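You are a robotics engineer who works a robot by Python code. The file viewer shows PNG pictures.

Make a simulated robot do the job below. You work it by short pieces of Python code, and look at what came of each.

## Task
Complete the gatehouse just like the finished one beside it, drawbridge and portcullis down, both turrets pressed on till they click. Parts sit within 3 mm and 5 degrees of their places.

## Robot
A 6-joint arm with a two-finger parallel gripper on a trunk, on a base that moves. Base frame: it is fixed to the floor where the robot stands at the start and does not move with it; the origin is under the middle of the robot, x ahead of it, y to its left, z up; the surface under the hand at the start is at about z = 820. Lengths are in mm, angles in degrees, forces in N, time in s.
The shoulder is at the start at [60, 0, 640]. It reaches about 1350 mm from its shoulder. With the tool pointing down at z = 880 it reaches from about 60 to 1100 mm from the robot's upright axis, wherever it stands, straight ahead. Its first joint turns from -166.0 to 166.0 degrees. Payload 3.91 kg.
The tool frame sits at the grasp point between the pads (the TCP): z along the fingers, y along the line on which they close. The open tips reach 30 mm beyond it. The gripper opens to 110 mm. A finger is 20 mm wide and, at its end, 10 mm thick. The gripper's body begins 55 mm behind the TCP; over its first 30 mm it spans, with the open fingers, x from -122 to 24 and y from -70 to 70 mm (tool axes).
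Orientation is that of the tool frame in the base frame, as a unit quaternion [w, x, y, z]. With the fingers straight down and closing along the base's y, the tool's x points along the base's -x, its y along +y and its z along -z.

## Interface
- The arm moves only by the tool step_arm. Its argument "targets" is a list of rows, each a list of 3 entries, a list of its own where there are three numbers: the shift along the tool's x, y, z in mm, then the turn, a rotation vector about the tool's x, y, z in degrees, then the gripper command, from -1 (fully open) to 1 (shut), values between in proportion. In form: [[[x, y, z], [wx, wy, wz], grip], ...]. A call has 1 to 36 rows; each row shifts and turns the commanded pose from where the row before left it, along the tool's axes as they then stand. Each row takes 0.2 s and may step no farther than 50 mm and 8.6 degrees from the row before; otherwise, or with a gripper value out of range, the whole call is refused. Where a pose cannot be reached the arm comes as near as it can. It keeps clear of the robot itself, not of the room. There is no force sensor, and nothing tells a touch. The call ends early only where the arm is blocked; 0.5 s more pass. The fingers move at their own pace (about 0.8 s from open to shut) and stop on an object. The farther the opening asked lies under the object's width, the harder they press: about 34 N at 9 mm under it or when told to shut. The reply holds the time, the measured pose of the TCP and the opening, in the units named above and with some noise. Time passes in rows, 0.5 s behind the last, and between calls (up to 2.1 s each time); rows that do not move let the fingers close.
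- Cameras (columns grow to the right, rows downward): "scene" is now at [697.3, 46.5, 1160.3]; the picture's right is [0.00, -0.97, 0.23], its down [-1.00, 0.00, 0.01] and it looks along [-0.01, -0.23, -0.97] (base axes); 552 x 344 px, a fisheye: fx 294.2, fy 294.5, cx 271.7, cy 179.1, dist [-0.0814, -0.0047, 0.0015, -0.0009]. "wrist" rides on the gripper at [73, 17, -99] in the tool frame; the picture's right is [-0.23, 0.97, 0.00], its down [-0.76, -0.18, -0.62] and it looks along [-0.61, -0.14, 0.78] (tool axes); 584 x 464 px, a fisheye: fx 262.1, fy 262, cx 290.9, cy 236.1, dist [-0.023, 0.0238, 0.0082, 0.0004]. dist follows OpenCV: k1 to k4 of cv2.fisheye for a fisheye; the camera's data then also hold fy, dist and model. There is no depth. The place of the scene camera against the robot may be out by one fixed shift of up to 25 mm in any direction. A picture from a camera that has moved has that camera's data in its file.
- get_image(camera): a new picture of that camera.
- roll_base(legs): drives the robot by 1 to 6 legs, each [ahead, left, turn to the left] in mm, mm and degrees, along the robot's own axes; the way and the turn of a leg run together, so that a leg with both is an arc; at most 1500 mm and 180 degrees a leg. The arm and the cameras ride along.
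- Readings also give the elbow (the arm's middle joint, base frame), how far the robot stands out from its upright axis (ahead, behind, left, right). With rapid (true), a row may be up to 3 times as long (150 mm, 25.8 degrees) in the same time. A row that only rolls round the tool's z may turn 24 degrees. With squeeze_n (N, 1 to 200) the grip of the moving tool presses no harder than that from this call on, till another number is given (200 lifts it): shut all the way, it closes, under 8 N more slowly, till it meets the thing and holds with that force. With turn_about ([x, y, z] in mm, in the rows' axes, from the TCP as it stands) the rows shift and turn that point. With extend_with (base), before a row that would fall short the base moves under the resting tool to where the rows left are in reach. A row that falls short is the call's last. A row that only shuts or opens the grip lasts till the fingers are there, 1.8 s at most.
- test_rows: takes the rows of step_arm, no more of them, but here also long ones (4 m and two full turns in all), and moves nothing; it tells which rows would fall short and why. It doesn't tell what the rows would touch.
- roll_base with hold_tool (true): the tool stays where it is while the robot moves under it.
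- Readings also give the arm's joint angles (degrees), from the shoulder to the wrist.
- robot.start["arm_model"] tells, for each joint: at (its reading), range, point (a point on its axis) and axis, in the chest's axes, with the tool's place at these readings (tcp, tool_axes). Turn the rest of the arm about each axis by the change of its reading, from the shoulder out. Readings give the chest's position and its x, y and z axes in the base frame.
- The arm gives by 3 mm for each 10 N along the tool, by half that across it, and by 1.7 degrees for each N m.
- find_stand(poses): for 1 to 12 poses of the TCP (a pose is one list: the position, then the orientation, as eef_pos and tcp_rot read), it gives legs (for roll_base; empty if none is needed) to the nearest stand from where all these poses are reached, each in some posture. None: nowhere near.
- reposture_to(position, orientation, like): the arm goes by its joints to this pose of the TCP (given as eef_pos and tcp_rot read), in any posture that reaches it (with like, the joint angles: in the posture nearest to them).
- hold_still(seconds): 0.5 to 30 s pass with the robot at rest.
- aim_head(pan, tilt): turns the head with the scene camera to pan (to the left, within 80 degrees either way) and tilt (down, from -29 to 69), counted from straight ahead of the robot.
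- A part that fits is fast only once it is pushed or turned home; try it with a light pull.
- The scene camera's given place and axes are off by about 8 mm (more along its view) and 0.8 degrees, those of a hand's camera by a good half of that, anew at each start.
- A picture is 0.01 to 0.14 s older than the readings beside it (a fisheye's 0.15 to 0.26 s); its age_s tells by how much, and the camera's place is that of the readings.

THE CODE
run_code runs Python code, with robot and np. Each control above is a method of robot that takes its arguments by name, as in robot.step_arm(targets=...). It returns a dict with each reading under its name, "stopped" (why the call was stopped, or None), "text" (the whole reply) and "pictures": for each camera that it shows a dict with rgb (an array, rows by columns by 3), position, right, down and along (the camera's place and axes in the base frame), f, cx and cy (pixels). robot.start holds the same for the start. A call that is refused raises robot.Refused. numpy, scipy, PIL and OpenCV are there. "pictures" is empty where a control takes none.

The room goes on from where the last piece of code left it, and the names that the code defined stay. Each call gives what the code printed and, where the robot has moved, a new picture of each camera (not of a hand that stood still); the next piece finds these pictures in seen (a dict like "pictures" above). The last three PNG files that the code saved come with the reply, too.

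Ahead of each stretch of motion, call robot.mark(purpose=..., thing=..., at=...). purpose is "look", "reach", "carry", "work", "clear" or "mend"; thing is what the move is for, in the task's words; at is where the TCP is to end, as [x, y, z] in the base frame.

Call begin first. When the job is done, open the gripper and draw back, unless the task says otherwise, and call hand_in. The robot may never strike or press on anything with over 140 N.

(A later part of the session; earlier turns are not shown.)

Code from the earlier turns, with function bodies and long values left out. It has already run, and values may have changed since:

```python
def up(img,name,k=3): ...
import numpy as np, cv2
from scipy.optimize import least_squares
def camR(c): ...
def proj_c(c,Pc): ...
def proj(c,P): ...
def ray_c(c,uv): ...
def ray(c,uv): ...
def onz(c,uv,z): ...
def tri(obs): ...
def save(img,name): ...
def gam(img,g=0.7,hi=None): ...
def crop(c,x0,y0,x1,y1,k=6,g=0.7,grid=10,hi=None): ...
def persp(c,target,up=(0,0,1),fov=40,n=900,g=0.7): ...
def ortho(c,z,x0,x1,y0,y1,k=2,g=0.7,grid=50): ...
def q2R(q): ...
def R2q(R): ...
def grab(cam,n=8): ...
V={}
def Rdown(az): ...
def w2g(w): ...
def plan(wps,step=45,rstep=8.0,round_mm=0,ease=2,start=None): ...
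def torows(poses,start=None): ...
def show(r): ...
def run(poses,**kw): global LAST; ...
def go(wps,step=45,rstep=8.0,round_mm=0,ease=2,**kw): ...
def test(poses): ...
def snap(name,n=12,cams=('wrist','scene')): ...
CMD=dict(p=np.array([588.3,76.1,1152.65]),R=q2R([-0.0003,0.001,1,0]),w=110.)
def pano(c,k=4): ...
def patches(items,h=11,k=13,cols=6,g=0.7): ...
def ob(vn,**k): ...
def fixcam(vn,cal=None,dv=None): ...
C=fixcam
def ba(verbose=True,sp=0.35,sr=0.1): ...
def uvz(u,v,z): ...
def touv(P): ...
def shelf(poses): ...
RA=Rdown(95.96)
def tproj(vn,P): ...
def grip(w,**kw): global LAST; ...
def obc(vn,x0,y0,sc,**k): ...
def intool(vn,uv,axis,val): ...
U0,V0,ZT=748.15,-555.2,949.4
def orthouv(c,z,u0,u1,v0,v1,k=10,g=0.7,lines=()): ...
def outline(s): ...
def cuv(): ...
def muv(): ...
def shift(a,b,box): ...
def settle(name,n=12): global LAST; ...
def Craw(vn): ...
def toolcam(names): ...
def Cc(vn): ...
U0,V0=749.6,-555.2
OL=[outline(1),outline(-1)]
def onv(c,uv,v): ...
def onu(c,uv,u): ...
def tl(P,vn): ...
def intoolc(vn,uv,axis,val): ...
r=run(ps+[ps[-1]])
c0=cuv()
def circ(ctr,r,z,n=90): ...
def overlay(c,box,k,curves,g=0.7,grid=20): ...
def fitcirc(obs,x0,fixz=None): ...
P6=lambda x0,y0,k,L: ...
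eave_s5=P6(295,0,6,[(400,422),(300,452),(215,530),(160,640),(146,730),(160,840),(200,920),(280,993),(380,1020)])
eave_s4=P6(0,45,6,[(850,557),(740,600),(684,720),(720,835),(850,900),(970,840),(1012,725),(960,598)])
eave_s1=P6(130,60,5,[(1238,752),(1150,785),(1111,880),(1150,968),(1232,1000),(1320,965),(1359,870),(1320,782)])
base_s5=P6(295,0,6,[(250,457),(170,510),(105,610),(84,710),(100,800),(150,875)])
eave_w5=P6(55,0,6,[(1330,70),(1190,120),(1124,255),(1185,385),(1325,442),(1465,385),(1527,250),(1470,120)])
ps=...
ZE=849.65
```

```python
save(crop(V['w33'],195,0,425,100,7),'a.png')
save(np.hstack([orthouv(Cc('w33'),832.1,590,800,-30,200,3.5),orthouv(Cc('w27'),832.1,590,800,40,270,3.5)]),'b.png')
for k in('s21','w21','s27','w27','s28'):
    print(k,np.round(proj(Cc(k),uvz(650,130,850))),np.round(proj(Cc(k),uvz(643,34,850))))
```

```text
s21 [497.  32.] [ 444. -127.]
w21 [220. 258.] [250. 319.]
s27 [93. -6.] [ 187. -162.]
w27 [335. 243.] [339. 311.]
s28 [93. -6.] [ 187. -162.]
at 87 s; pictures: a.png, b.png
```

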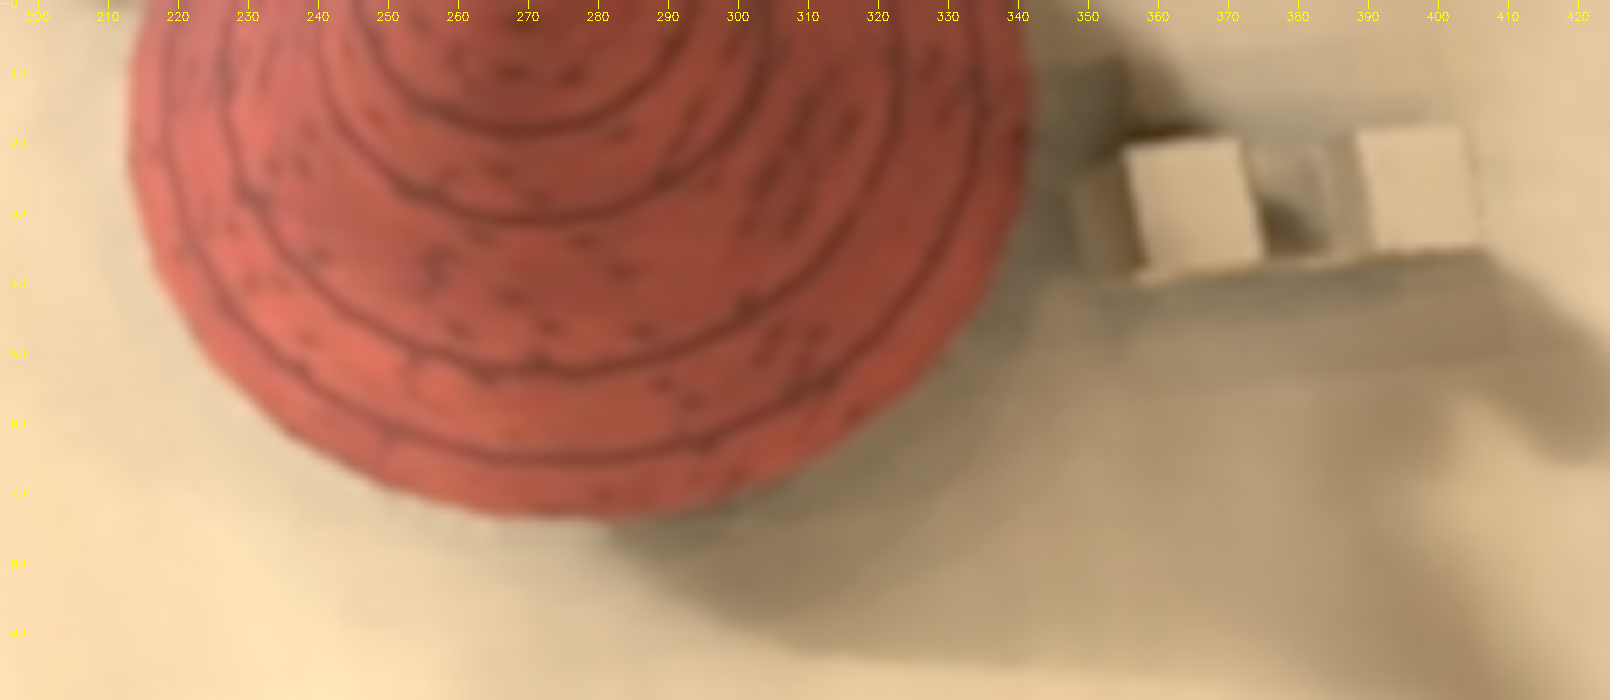

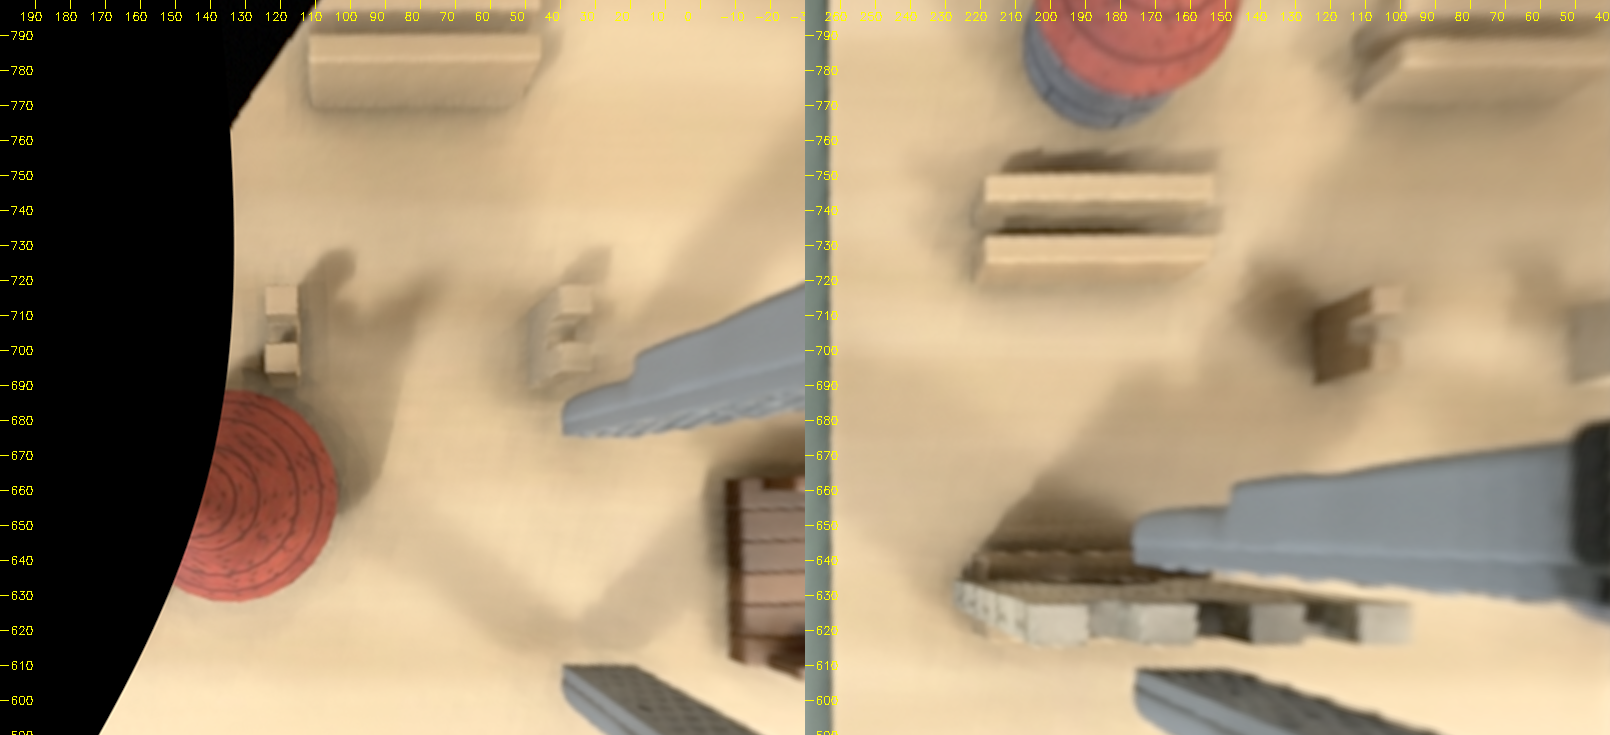

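```python
e33=P6(195,0,7,[(133,60),(127,150),(160,280),(220,375),(300,448),(400,495),(520,519),(640,515),(760,492),(860,440),(950,345),(1010,230),(1033,110)])
cw=Cc('w33')
ft,sd=fitcirc([(cw,e33)],[658,130,26],ZE); print(ft,sd)
h=cw['position'][2]-ZE; zz=cw['position'][2]-h*26.63/ft[2]; ft2,_=fitcirc([(cw,e33)],[658,130,26],zz); print('eave z',zz,ft2)
print('post',[np.round(touv(onz(cw,uv,zz+1)),1) for uv in P6(195,0,7,[(1122,145),(1240,137),(1265,262),(1143,272)])])
```

```text
[658.57 130.64  26.32] 0.17
eave z 848.2790563415947 [658.55 130.89  26.63]
post [array([689.3, 122.6, 849.3]), array([696.5, 122.4, 849.3]), array([696.6, 114.3, 849.3]), array([689. , 114.5, 849.3])]
at 87 s; pictures: none, as the robot has not moved
```

```python
RT=Rdown(95.96+16)
robot.mark(purpose="mend",thing="first turret",at=uvz(657.9,131.7,865.3).tolist())
ps=plan([(uvz(643.3,42,890),Rdown(98),61),(uvz(659,122,893),RT,61),(uvz(657.9,131.7,884),RT,61),(uvz(657.9,131.7,865.3),RT,60)],step=22,round_mm=4,ease=1)
print(np.round([touv(q[0]) for q in ps]).tolist())
run(ps+[ps[-1]]*2); snap('34')
cu=[(circ((658.55,130.9),26.63,848.3),(0,255,255)),(circ((658.55,130.9),23.9,830.8),(0,255,0)),(uvz(658.55,130.9,897.8)[None],(255,255,0))]
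save(np.hstack([overlay(Cc('w34'),(200,120,400,320),4,cu),overlay(Cc('s34'),(0,144,400,344),2,cu).repeat(2,0)[:800,::1]]) if False else overlay(Cc('w34'),(200,120,400,320),5,cu),'a.png')
save(overlay(Cc('s34'),(0,100,552,344),3,cu),'b.png')
```

```text
[[643.0, 38.0, 876.0], [644.0, 47.0, 890.0], [648.0, 66.0, 891.0], [652.0, 86.0, 892.0], [656.0, 105.0, 892.0], [659.0, 124.0, 891.0], [658.0, 132.0, 875.0], [658.0, 132.0, 865.0]]
t 89.5 pos [640.7 199.5 866.5] err [0.  0.2 1.2] rot err [ 0.03 -0.16 -0.1 ] w 59.5 J [-19.0, 3.7, 0.0, 107.6, 0.0, 68.5, 87.2] stopped None
at 90 s; pictures: scene, wrist, a.png, b.png
```

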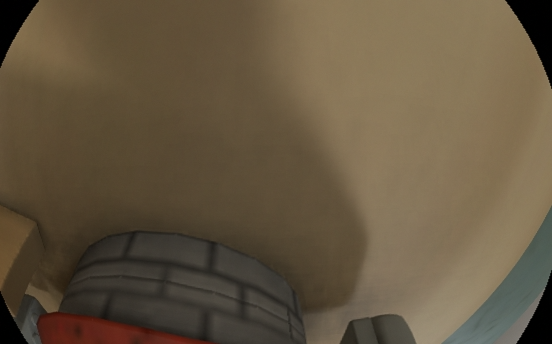

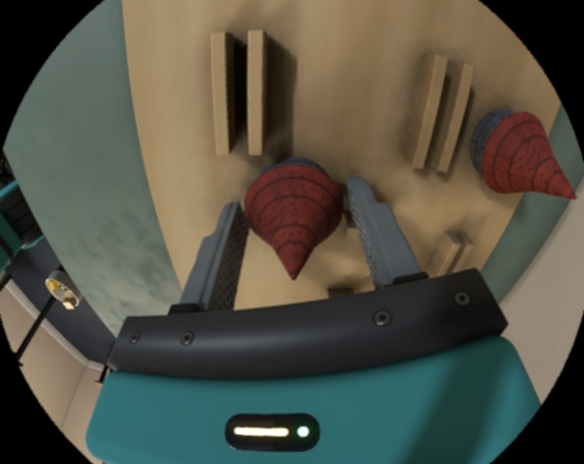

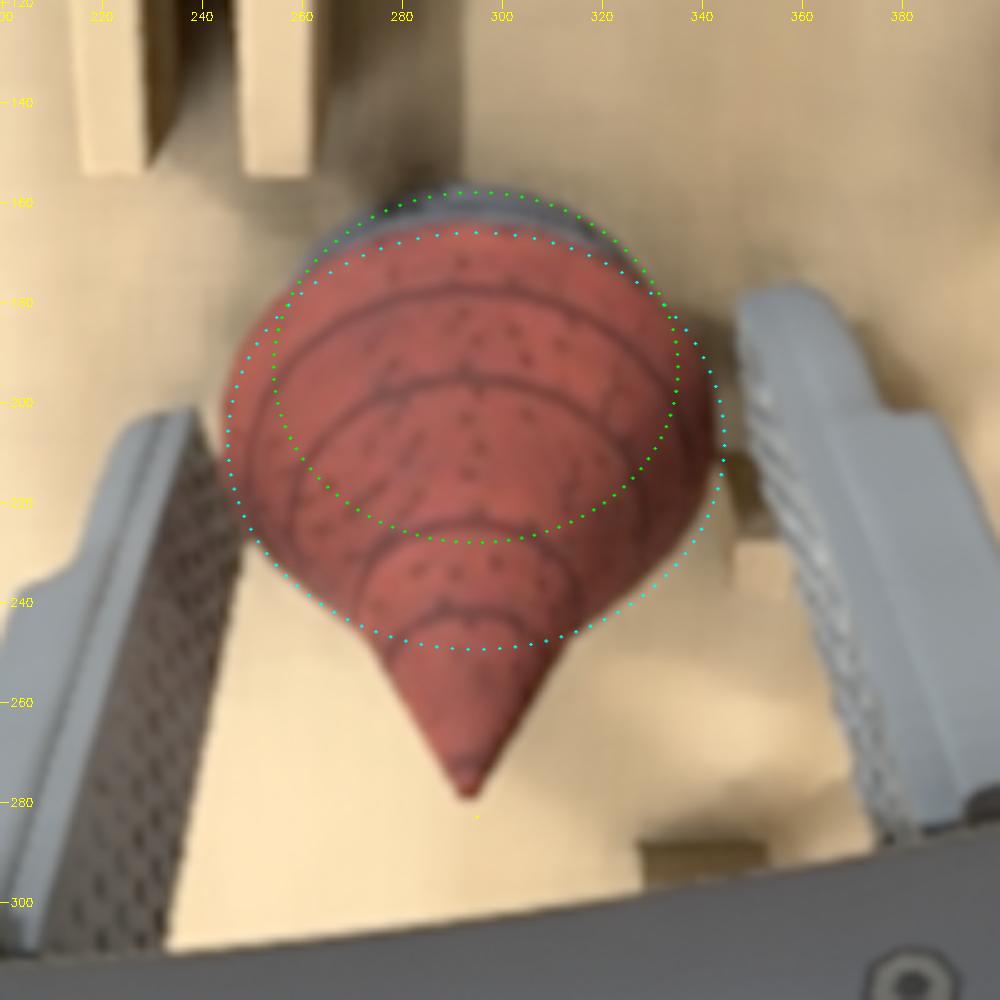

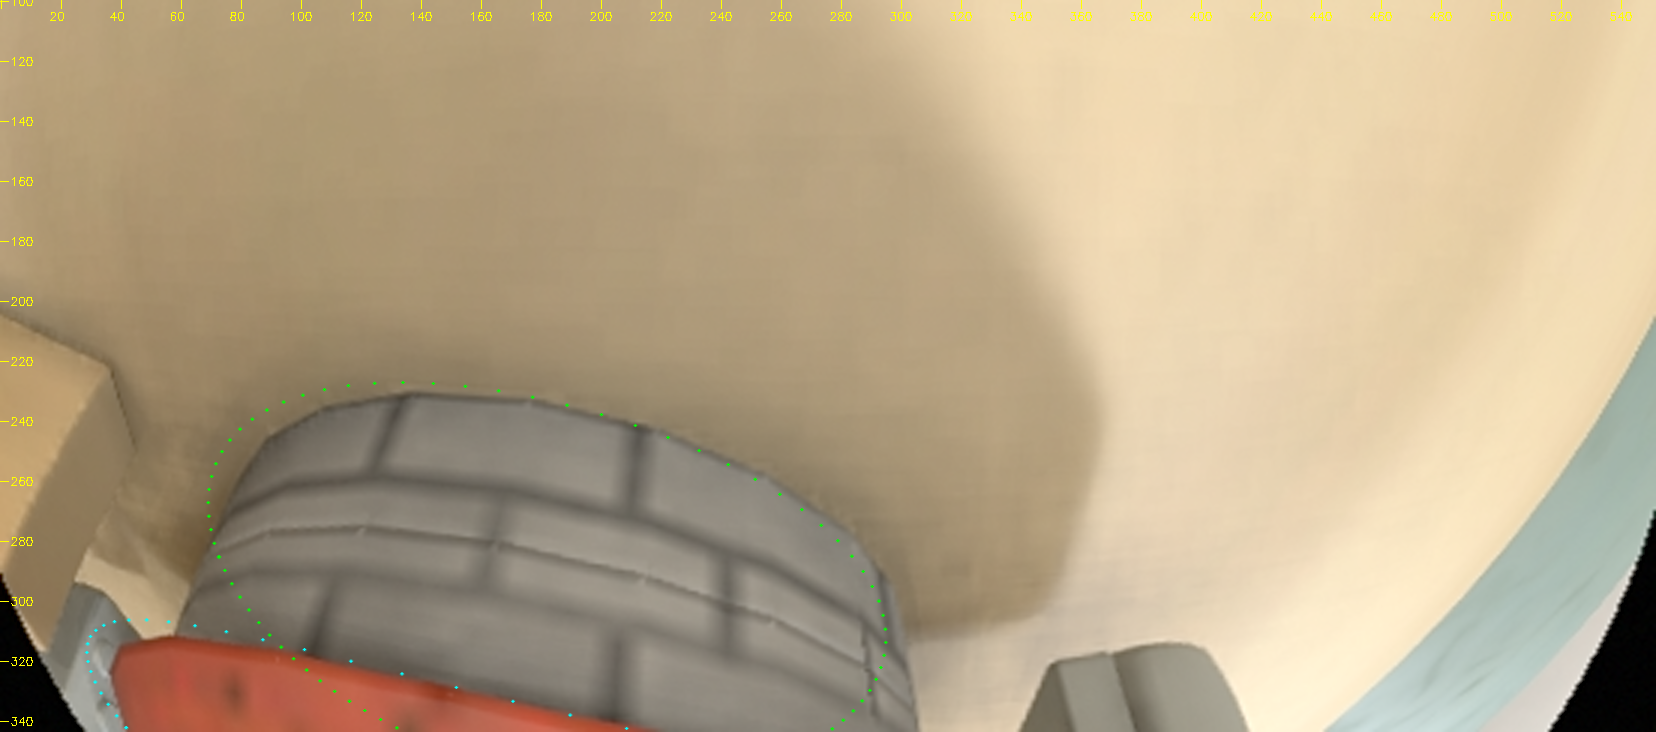

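```python
robot.mark(purpose="reach",thing="first turret",at=CMD['p'].tolist())
grip(0); settle('35')
save(overlay(Cc('w35'),(200,120,400,320),5,cu),'a.png')
save(overlay(Cc('s35'),(0,200,400,344),4,cu),'b.png')
```

```text
t 90.5 pos [640.6 199.7 866.6] err [-0.1  0.4  1.3] rot err [ 0.09 -0.06 -0.2 ] w 52.0 J [-19.1, 3.7, 0.0, 107.5, 0.0, 68.6, 87.2] stopped None
t 91.0 pos [640.6 199.7 866.6] err [-0.1  0.4  1.3] rot err [ 0.09 -0.06 -0.2 ] w 52.0 J [-19.1, 3.7, 0.0, 107.5, 0.0, 68.6, 87.2] stopped None
at 91 s; pictures: scene, wrist, a.png, b.png
```

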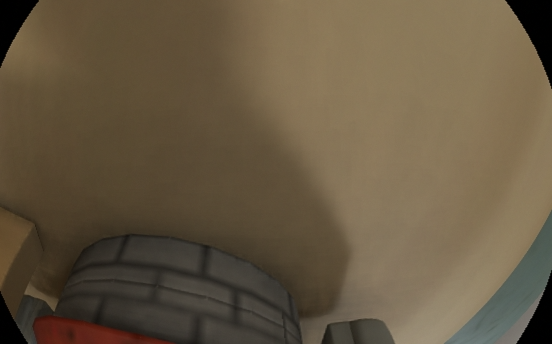

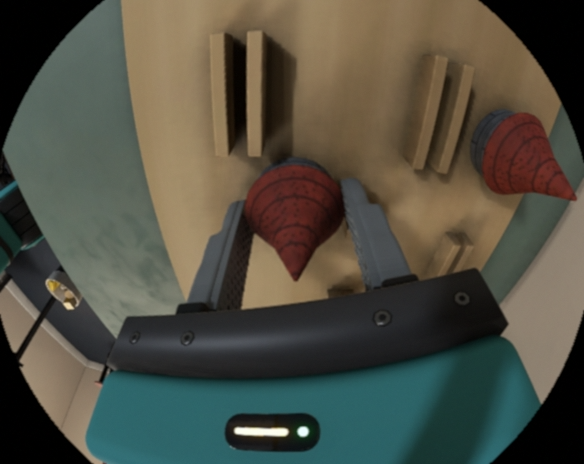

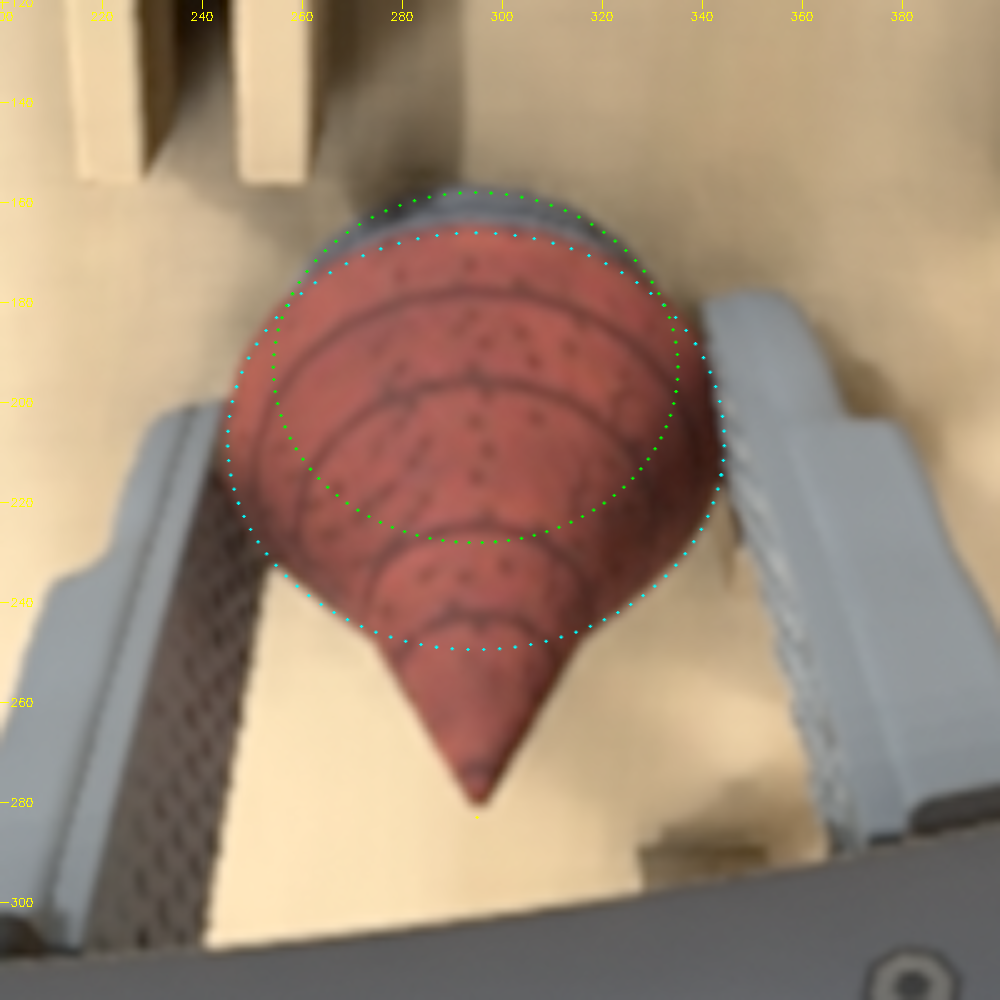

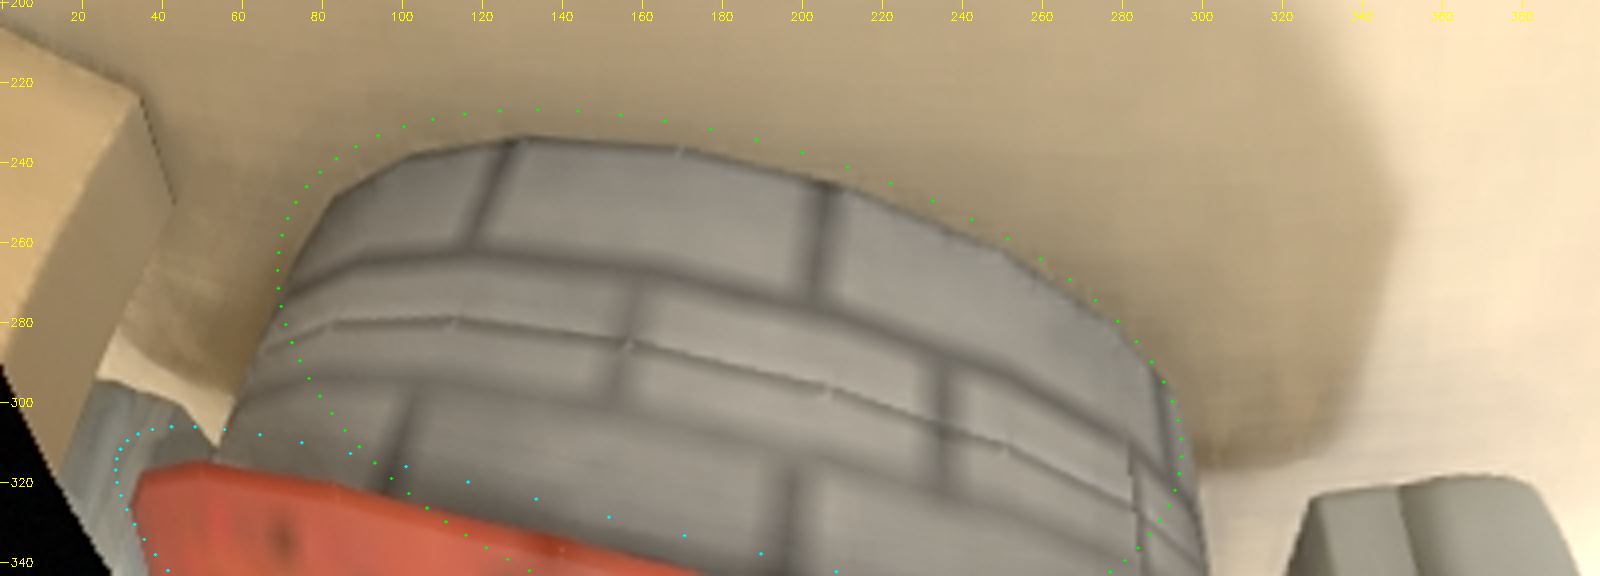

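```python
PR=(U0+0.3,V0-57.3+0.3)
robot.mark(purpose="carry",thing="first turret",at=uvz(PR[0]-0.4,PR[1],984).tolist())
ps=plan([(uvz(657.9,131.7,925),RT,0),(uvz(625,20,985),RT,0),(uvz(600,-110,1003),RT,0),(uvz(602,-400,1008),RT,0),(uvz(680,-598,1010),RT,0),(uvz(PR[0]-4,PR[1],1008),RT,0),(uvz(PR[0]-0.4,PR[1],993.5),RT,0)],step=44,round_mm=11,ease=3)
print(len(ps),shelf(ps),np.round([touv(q[0]) for q in ps]).tolist())
run(ps+[ps[-1]]*2); snap('36')
def outl3(s,z=None): 
    L=np.array(outline(s)); out=[]
    for a,b in zip(L[:-1],L[1:]):
        n=max(2,int(np.linalg.norm(b-a)/2)); out+=[uvz(*(a+(b-a)*t),z or ZT) for t in np.linspace(0,1,n)]
    return np.array(out)
def tcurves(vn,x=-0.2,y=0.4,zb=34.5):
    c=V[vn]['cmd']; ctr=touv(c['p']+c['R']@np.array([x,y,zb]))
    return [(circ(ctr,26.63,ctr[2]+17.5),(0,255,255)),(circ(ctr,23.9,ctr[2]),(0,255,0)),(uvz(ctr[0],ctr[1],ctr[2]+67)[None],(255,255,0))]
so=[(outl3(1),(255,0,255)),(outl3(-1),(255,0,255))]
save(overlay(Cc('w36'),(200,60,400,320),5,tcurves('w36')+so),'a.png')
save(overlay(Cc('s36'),(0,100,552,344),3,tcurves('w36')+so),'b.png')
```

```text
24 97.8 [[658.0, 132.0, 876.0], [658.0, 132.0, 898.0], [656.0, 125.0, 926.0], [646.0, 90.0, 947.0], [635.0, 53.0, 967.0], [624.0, 16.0, 985.0], [616.0, -26.0, 991.0], [608.0, -68.0, 997.0], [601.0, -111.0, 1003.0], [600.0, -154.0, 1004.0], [601.0, -197.0, 1005.0], [601.0, -240.0, 1005.0], [601.0, -284.0, 1006.0], [601.0, -327.0, 1007.0], [602.0, -370.0, 1007.0], [607.0, -413.0, 1008.0], [623.0, -453.0, 1009.0], [639.0, -493.0, 1009.0], [655.0, -534.0, 1009.0], [671.0, -574.0, 1010.0], [697.0, -601.0, 1009.0], [729.0, -608.0, 1008.0], [745.0, -612.0, 1002.0], [750.0, -612.0, 994.0]]
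t 97.2 pos [ 805.7 -532.1  991.7] err [-3.3 -1.  -1.8] rot err [ 0.16  0.03 -0.2 ] w 52.0 J [35.6, 34.0, 0.0, 50.7, 0.1, 95.1, 32.6] stopped None
at 97 s; pictures: scene, wrist, a.png, b.png
```

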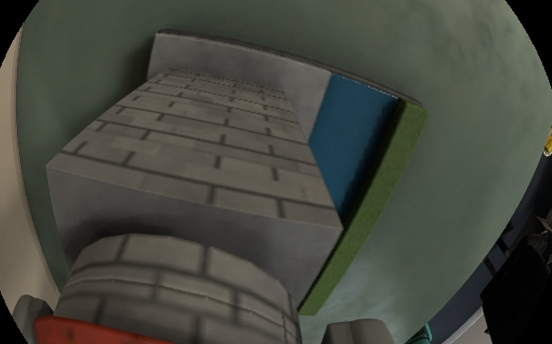

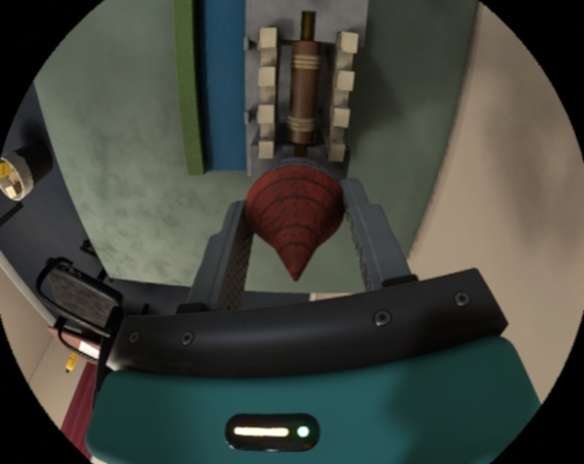

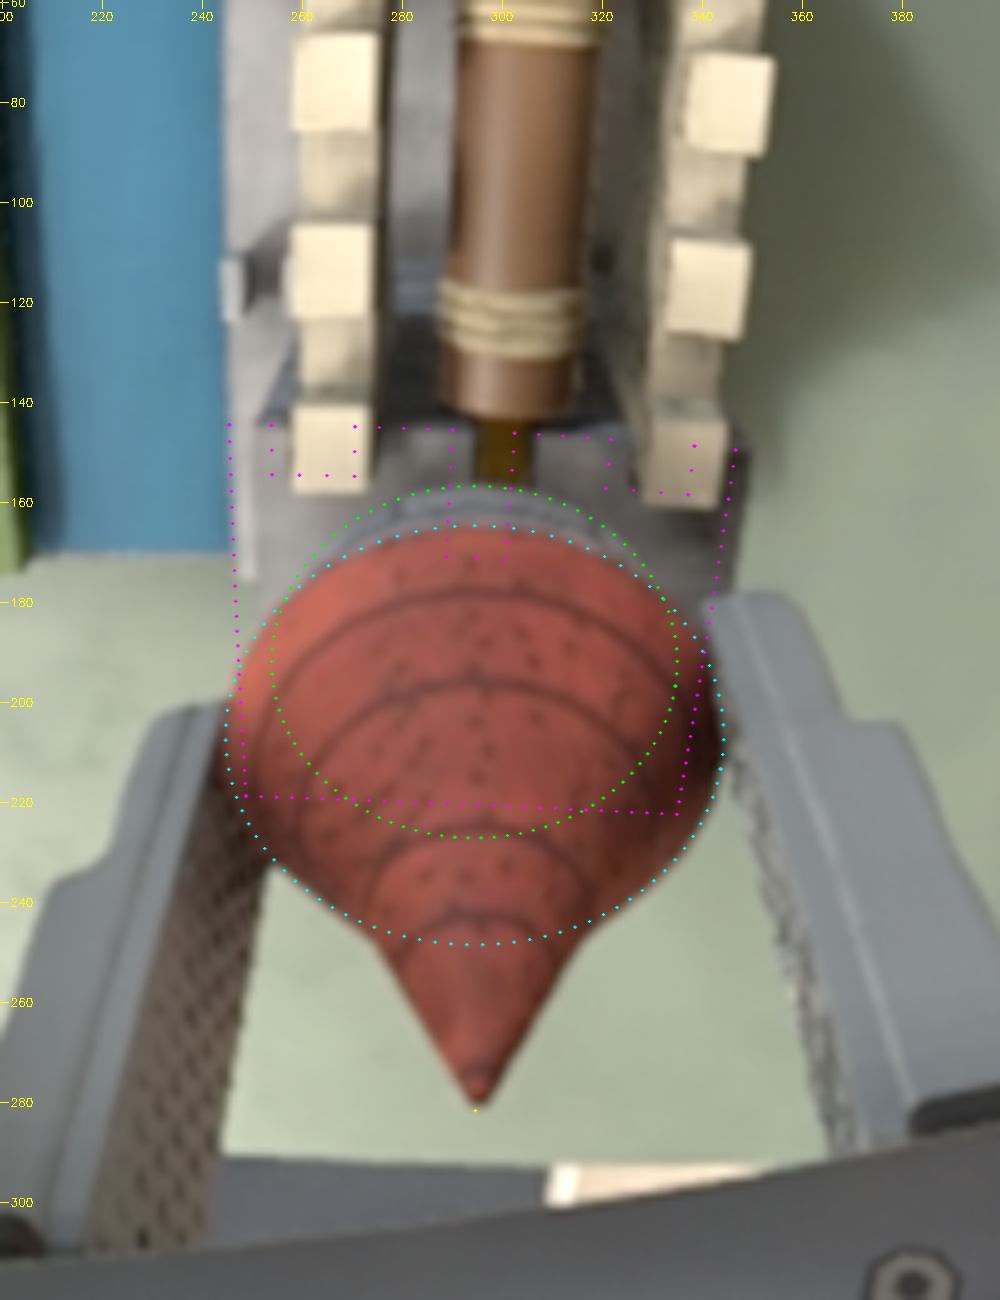

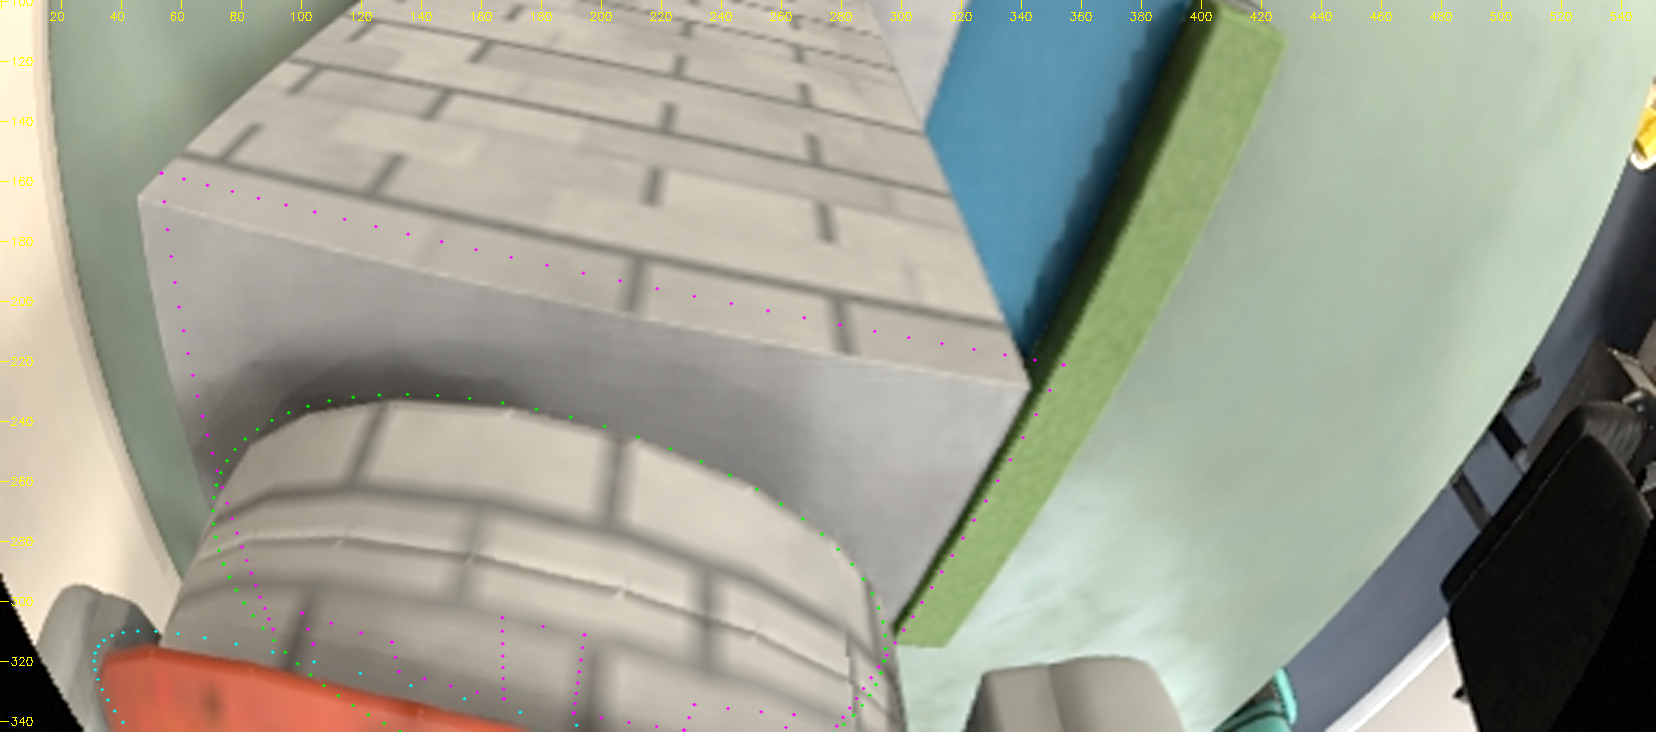

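```python
def fitsite(obs):
    def f(x): return np.concatenate([(proj(c,uvz(x[0]+du,x[1]+dv,x[2]+dz))-uv)/s for c,(du,dv,dz),uv,s in obs])
    s=least_squares(f,[U0,V0,ZT]); return np.round(s.x,2),np.round(s.fun,1)
cs,cw=Cc('s36'),Cc('w36')
print(fitsite([(cs,(29.3,-82.6,0),(45.8,165),1),(cs,(-29.2,-82.6,0),(343,228),1)]))
save(orthouv(cw,ZT,712,790,-610,-500,10,lines=OL),'a.png')
```

```text
(array([ 751.49, -553.62,  950.09]), array([ 0.2, -0.6, -0.1,  0.6]))
at 97 s; pictures: a.png
```

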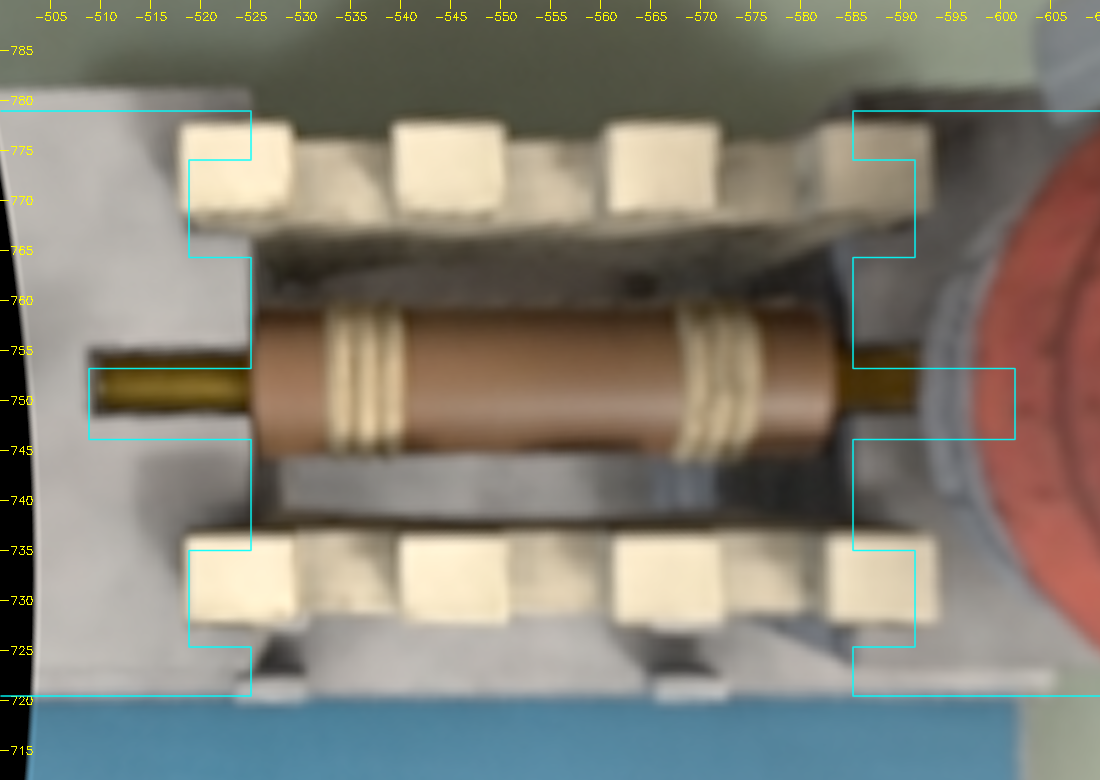

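```python
c0=cuv(); u,v=c0[0]+1.75,c0[1]+0.4
ps=[(uvz(u,v,c0[2]-0.5),RT,0)]+plan([(uvz(u,v,984.5),RT,0)],step=3,ease=0,start=dict(p=uvz(u,v,c0[2]-0.5),R=RT,w=0))
run(ps+[ps[-1]]*2); snap('37')
save(overlay(Cc('w37'),(200,100,400,300),5,tcurves('w37')+so),'a.png')
save(overlay(Cc('s37'),(0,100,552,344),3,tcurves('w37')+so),'b.png')
```

```text
t 98.5 pos [ 808.2 -531.2  985.8] err [-2.5 -0.7  1.3] rot err [ 0.09 -0.06 -0.2 ] w 52.0 J [35.4, 34.0, 0.0, 51.5, 0.0, 94.3, 32.8] stopped None
at 99 s; pictures: scene, wrist, a.png, b.png
```

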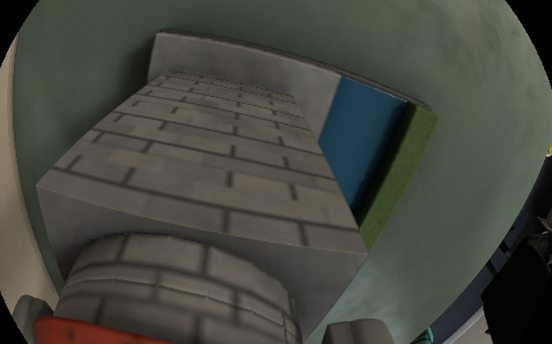

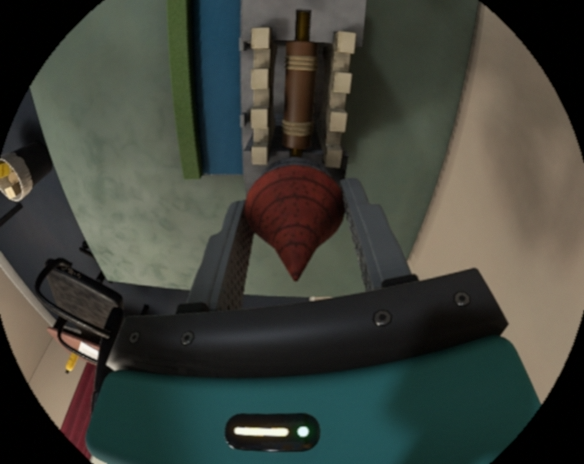

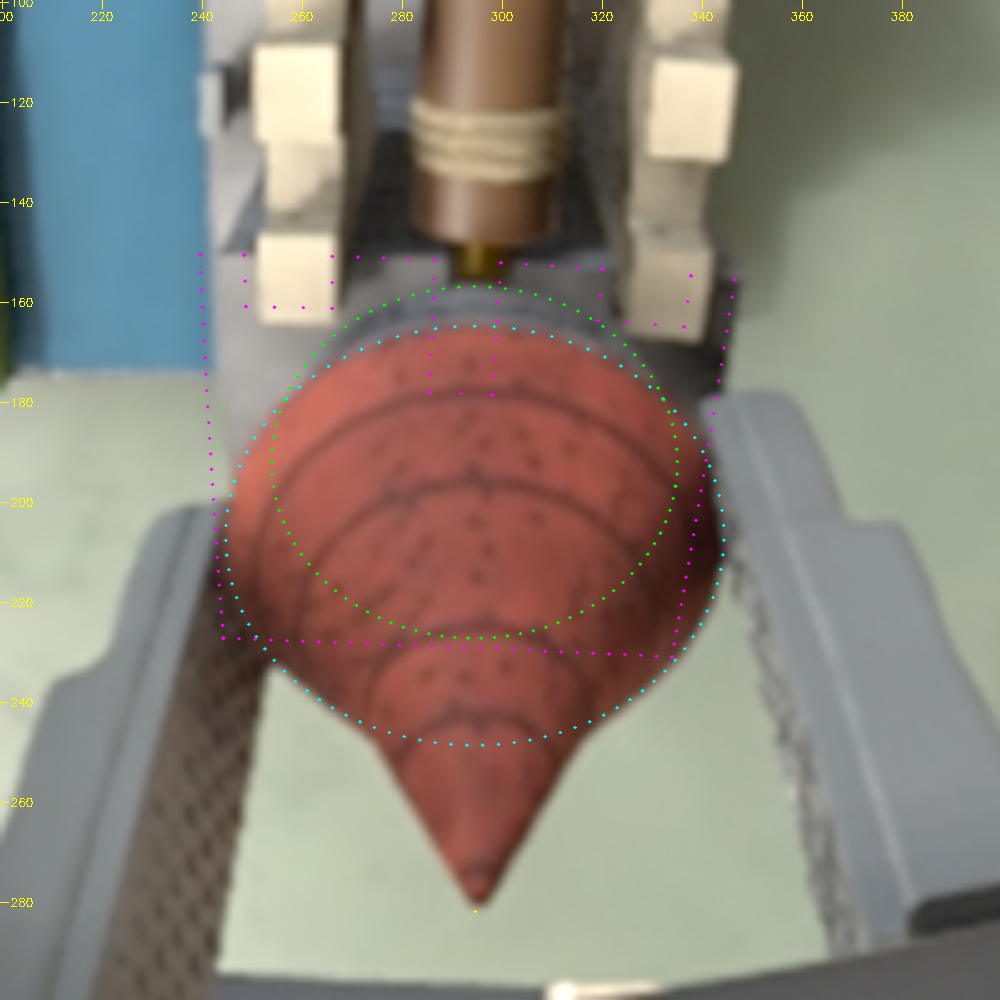

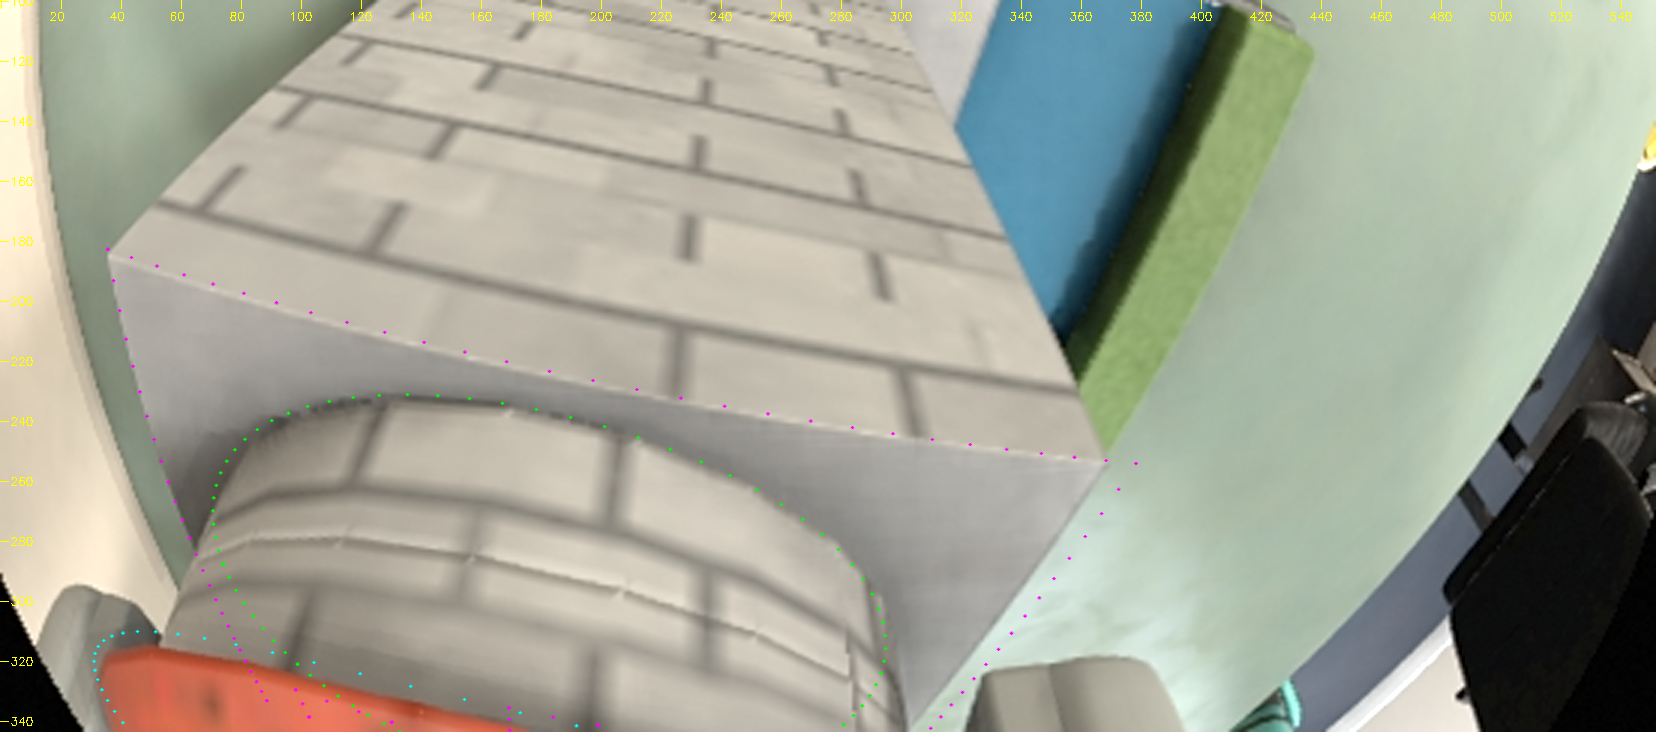

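```python
def gauge(vn,a,b,zb=34.5):
    c=Cc(vn); x,res=fitsite([(c,(29.3,-82.6,0),a,1),(c,(-29.2,-82.6,0),b,1)]); return x,'gap',round(c['tcp'][2]-zb-x[2],2),res
print(gauge('s37',(35.7,184.7),(368.3,253.3)))
robot.mark(purpose="work",thing="first turret",at=uvz(cuv()[0],cuv()[1],983).tolist())
c0=cuv()
ps=plan([(uvz(c0[0],c0[1],977),RT,0)],step=2.5,ease=0)
run(ps+[ps[-1]]*2); snap('38')
save(np.vstack([crop(V[k],0,160,420,344,4,grid=20) for k in('s37','s38')]),'a.png')
```

```text
(array([ 750.59, -553.98,  948.28]), 'gap', np.float64(1.72), array([ 0.3, -0.8, -0.1,  0.8]))
t 99.6 pos [ 807.7 -531.3  983.6] err [-3.  -0.8  6.6] rot err [ 0.03 -0.16 -0.2 ] w 52.0 J [35.4, 34.0, 0.0, 51.6, 0.0, 94.0, 32.7] stopped None
at 100 s; pictures: scene, wrist, a.png
```

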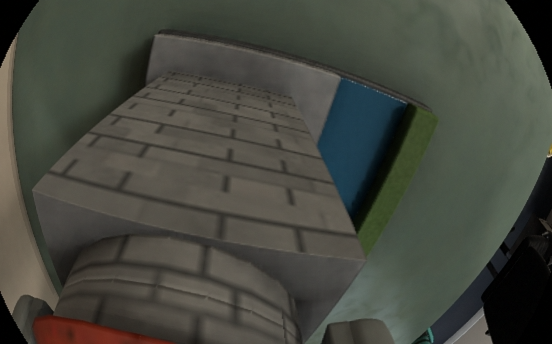

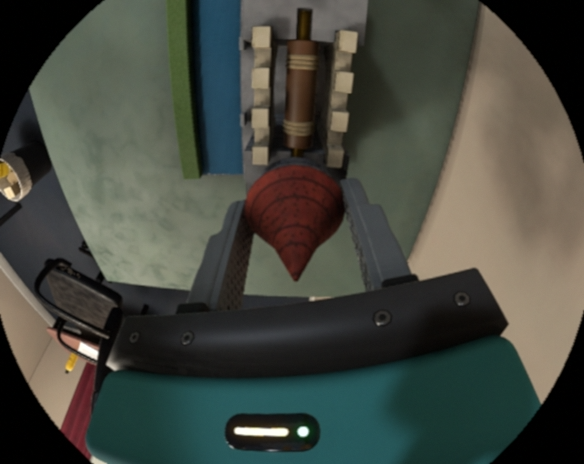

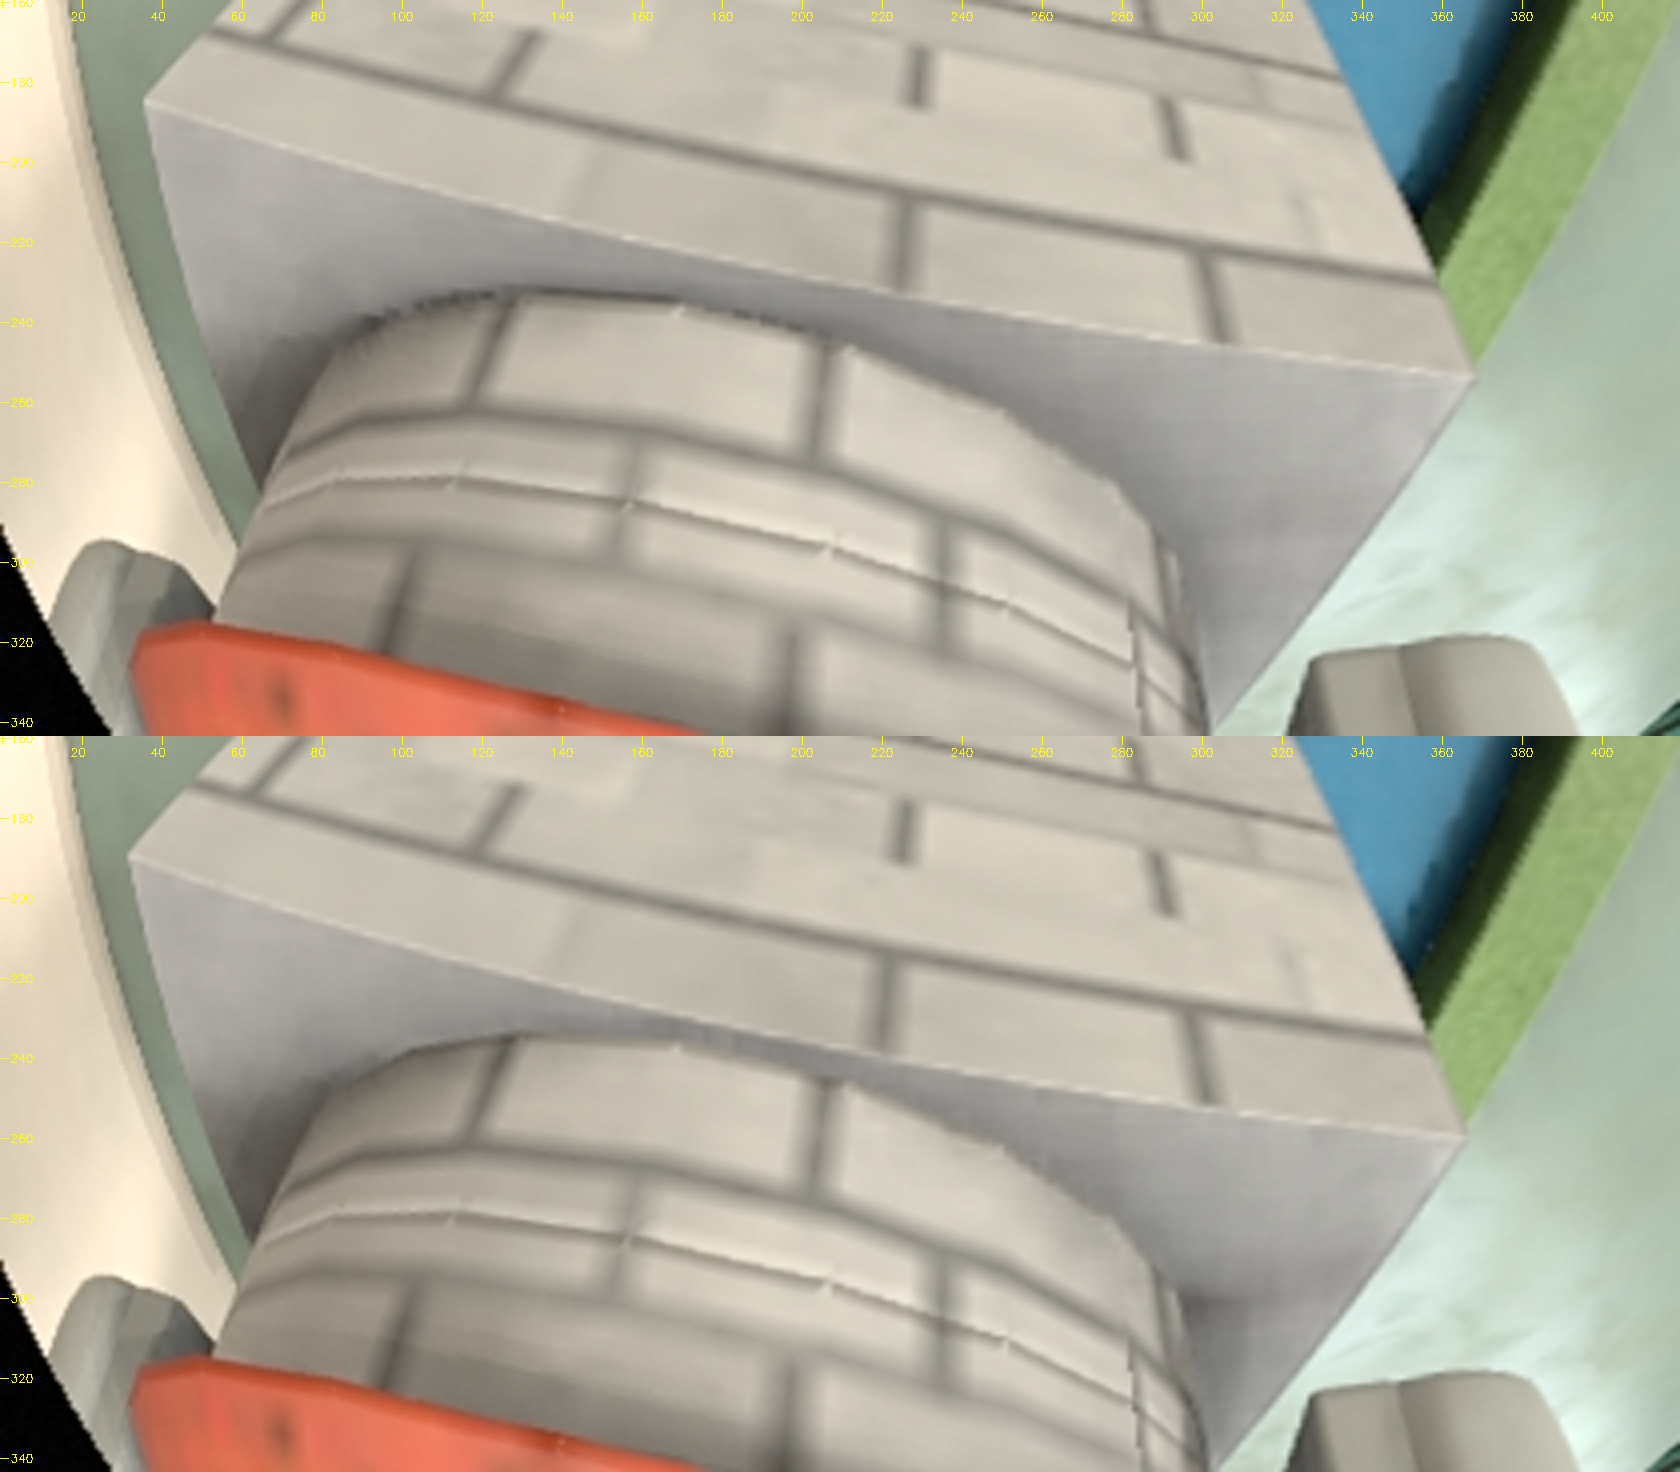

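```python
print(gauge('s38',(31.3,189.3),(366,259.8)))
print(gauge('s36',(45.8,165),(343,228)))
# the turret's own foot, from its outline in the scene camera
foot=P6(0,160,4,[(335,348),(410,314),(520,296),(680,311),(845,346),(1003,409),(1115,480)])
c=Cc('s37'); ctr=touv(c['tcp'])
for zb in(33.5,34,34.5,35,35.5):
    q=touv(onz(c,np.array(foot),ctr[2]-zb)); s=least_squares(lambda x:np.hypot(q[:,0]-x[0],q[:,1]-x[1])-23.9,ctr[:2]); print(zb,np.round(s.x-ctr[:2],2),np.round(np.std(s.fun),3))
```

```text
(array([ 751.18, -553.51,  941.87]), 'gap', np.float64(0.63), array([ 0.1, -0.4, -0. ,  0.4]))
(array([ 751.5 , -553.62,  950.07]), 'gap', np.float64(8.93), array([ 0.2, -0.6, -0.1,  0.6]))
33.5 [-0.22 -0.68] 0.074
34 [-0.14 -0.25] 0.113
34.5 [-0.07  0.19] 0.159
35 [0.   0.62] 0.209
35.5 [0.08 1.05] 0.262
at 100 s; pictures: none, as the robot has not moved
```

```python
c0=cuv()
ps=plan([(uvz(c0[0],c0[1],973.5),RT,0)],step=1.8,ease=0)
r=run(ps+[ps[-1]]*2); snap('39')
save(np.vstack([crop(V[k],0,160,420,344,4,grid=20) for k in('s38','s39')]),'a.png')
print(shift(V['s38']['rgb'],V['s39']['rgb'],(150,140,330,225)),shift(V['s38']['rgb'],V['s39']['rgb'],(100,250,260,310)))
```

```text
t 100.5 pos [ 807.7 -531.3  983.6] err [-3.  -0.8 10.1] rot err [-0.13 -0.19 -0.2 ] w 52.0 J [35.4, 34.0, 0.0, 51.7, 0.0, 93.8, 32.7] stopped None
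(array([-0.03,  0.21], dtype=float32), 0.981) (array([-0.12, -0.16], dtype=float32), 0.992)
at 101 s; pictures: scene, wrist, a.png
```

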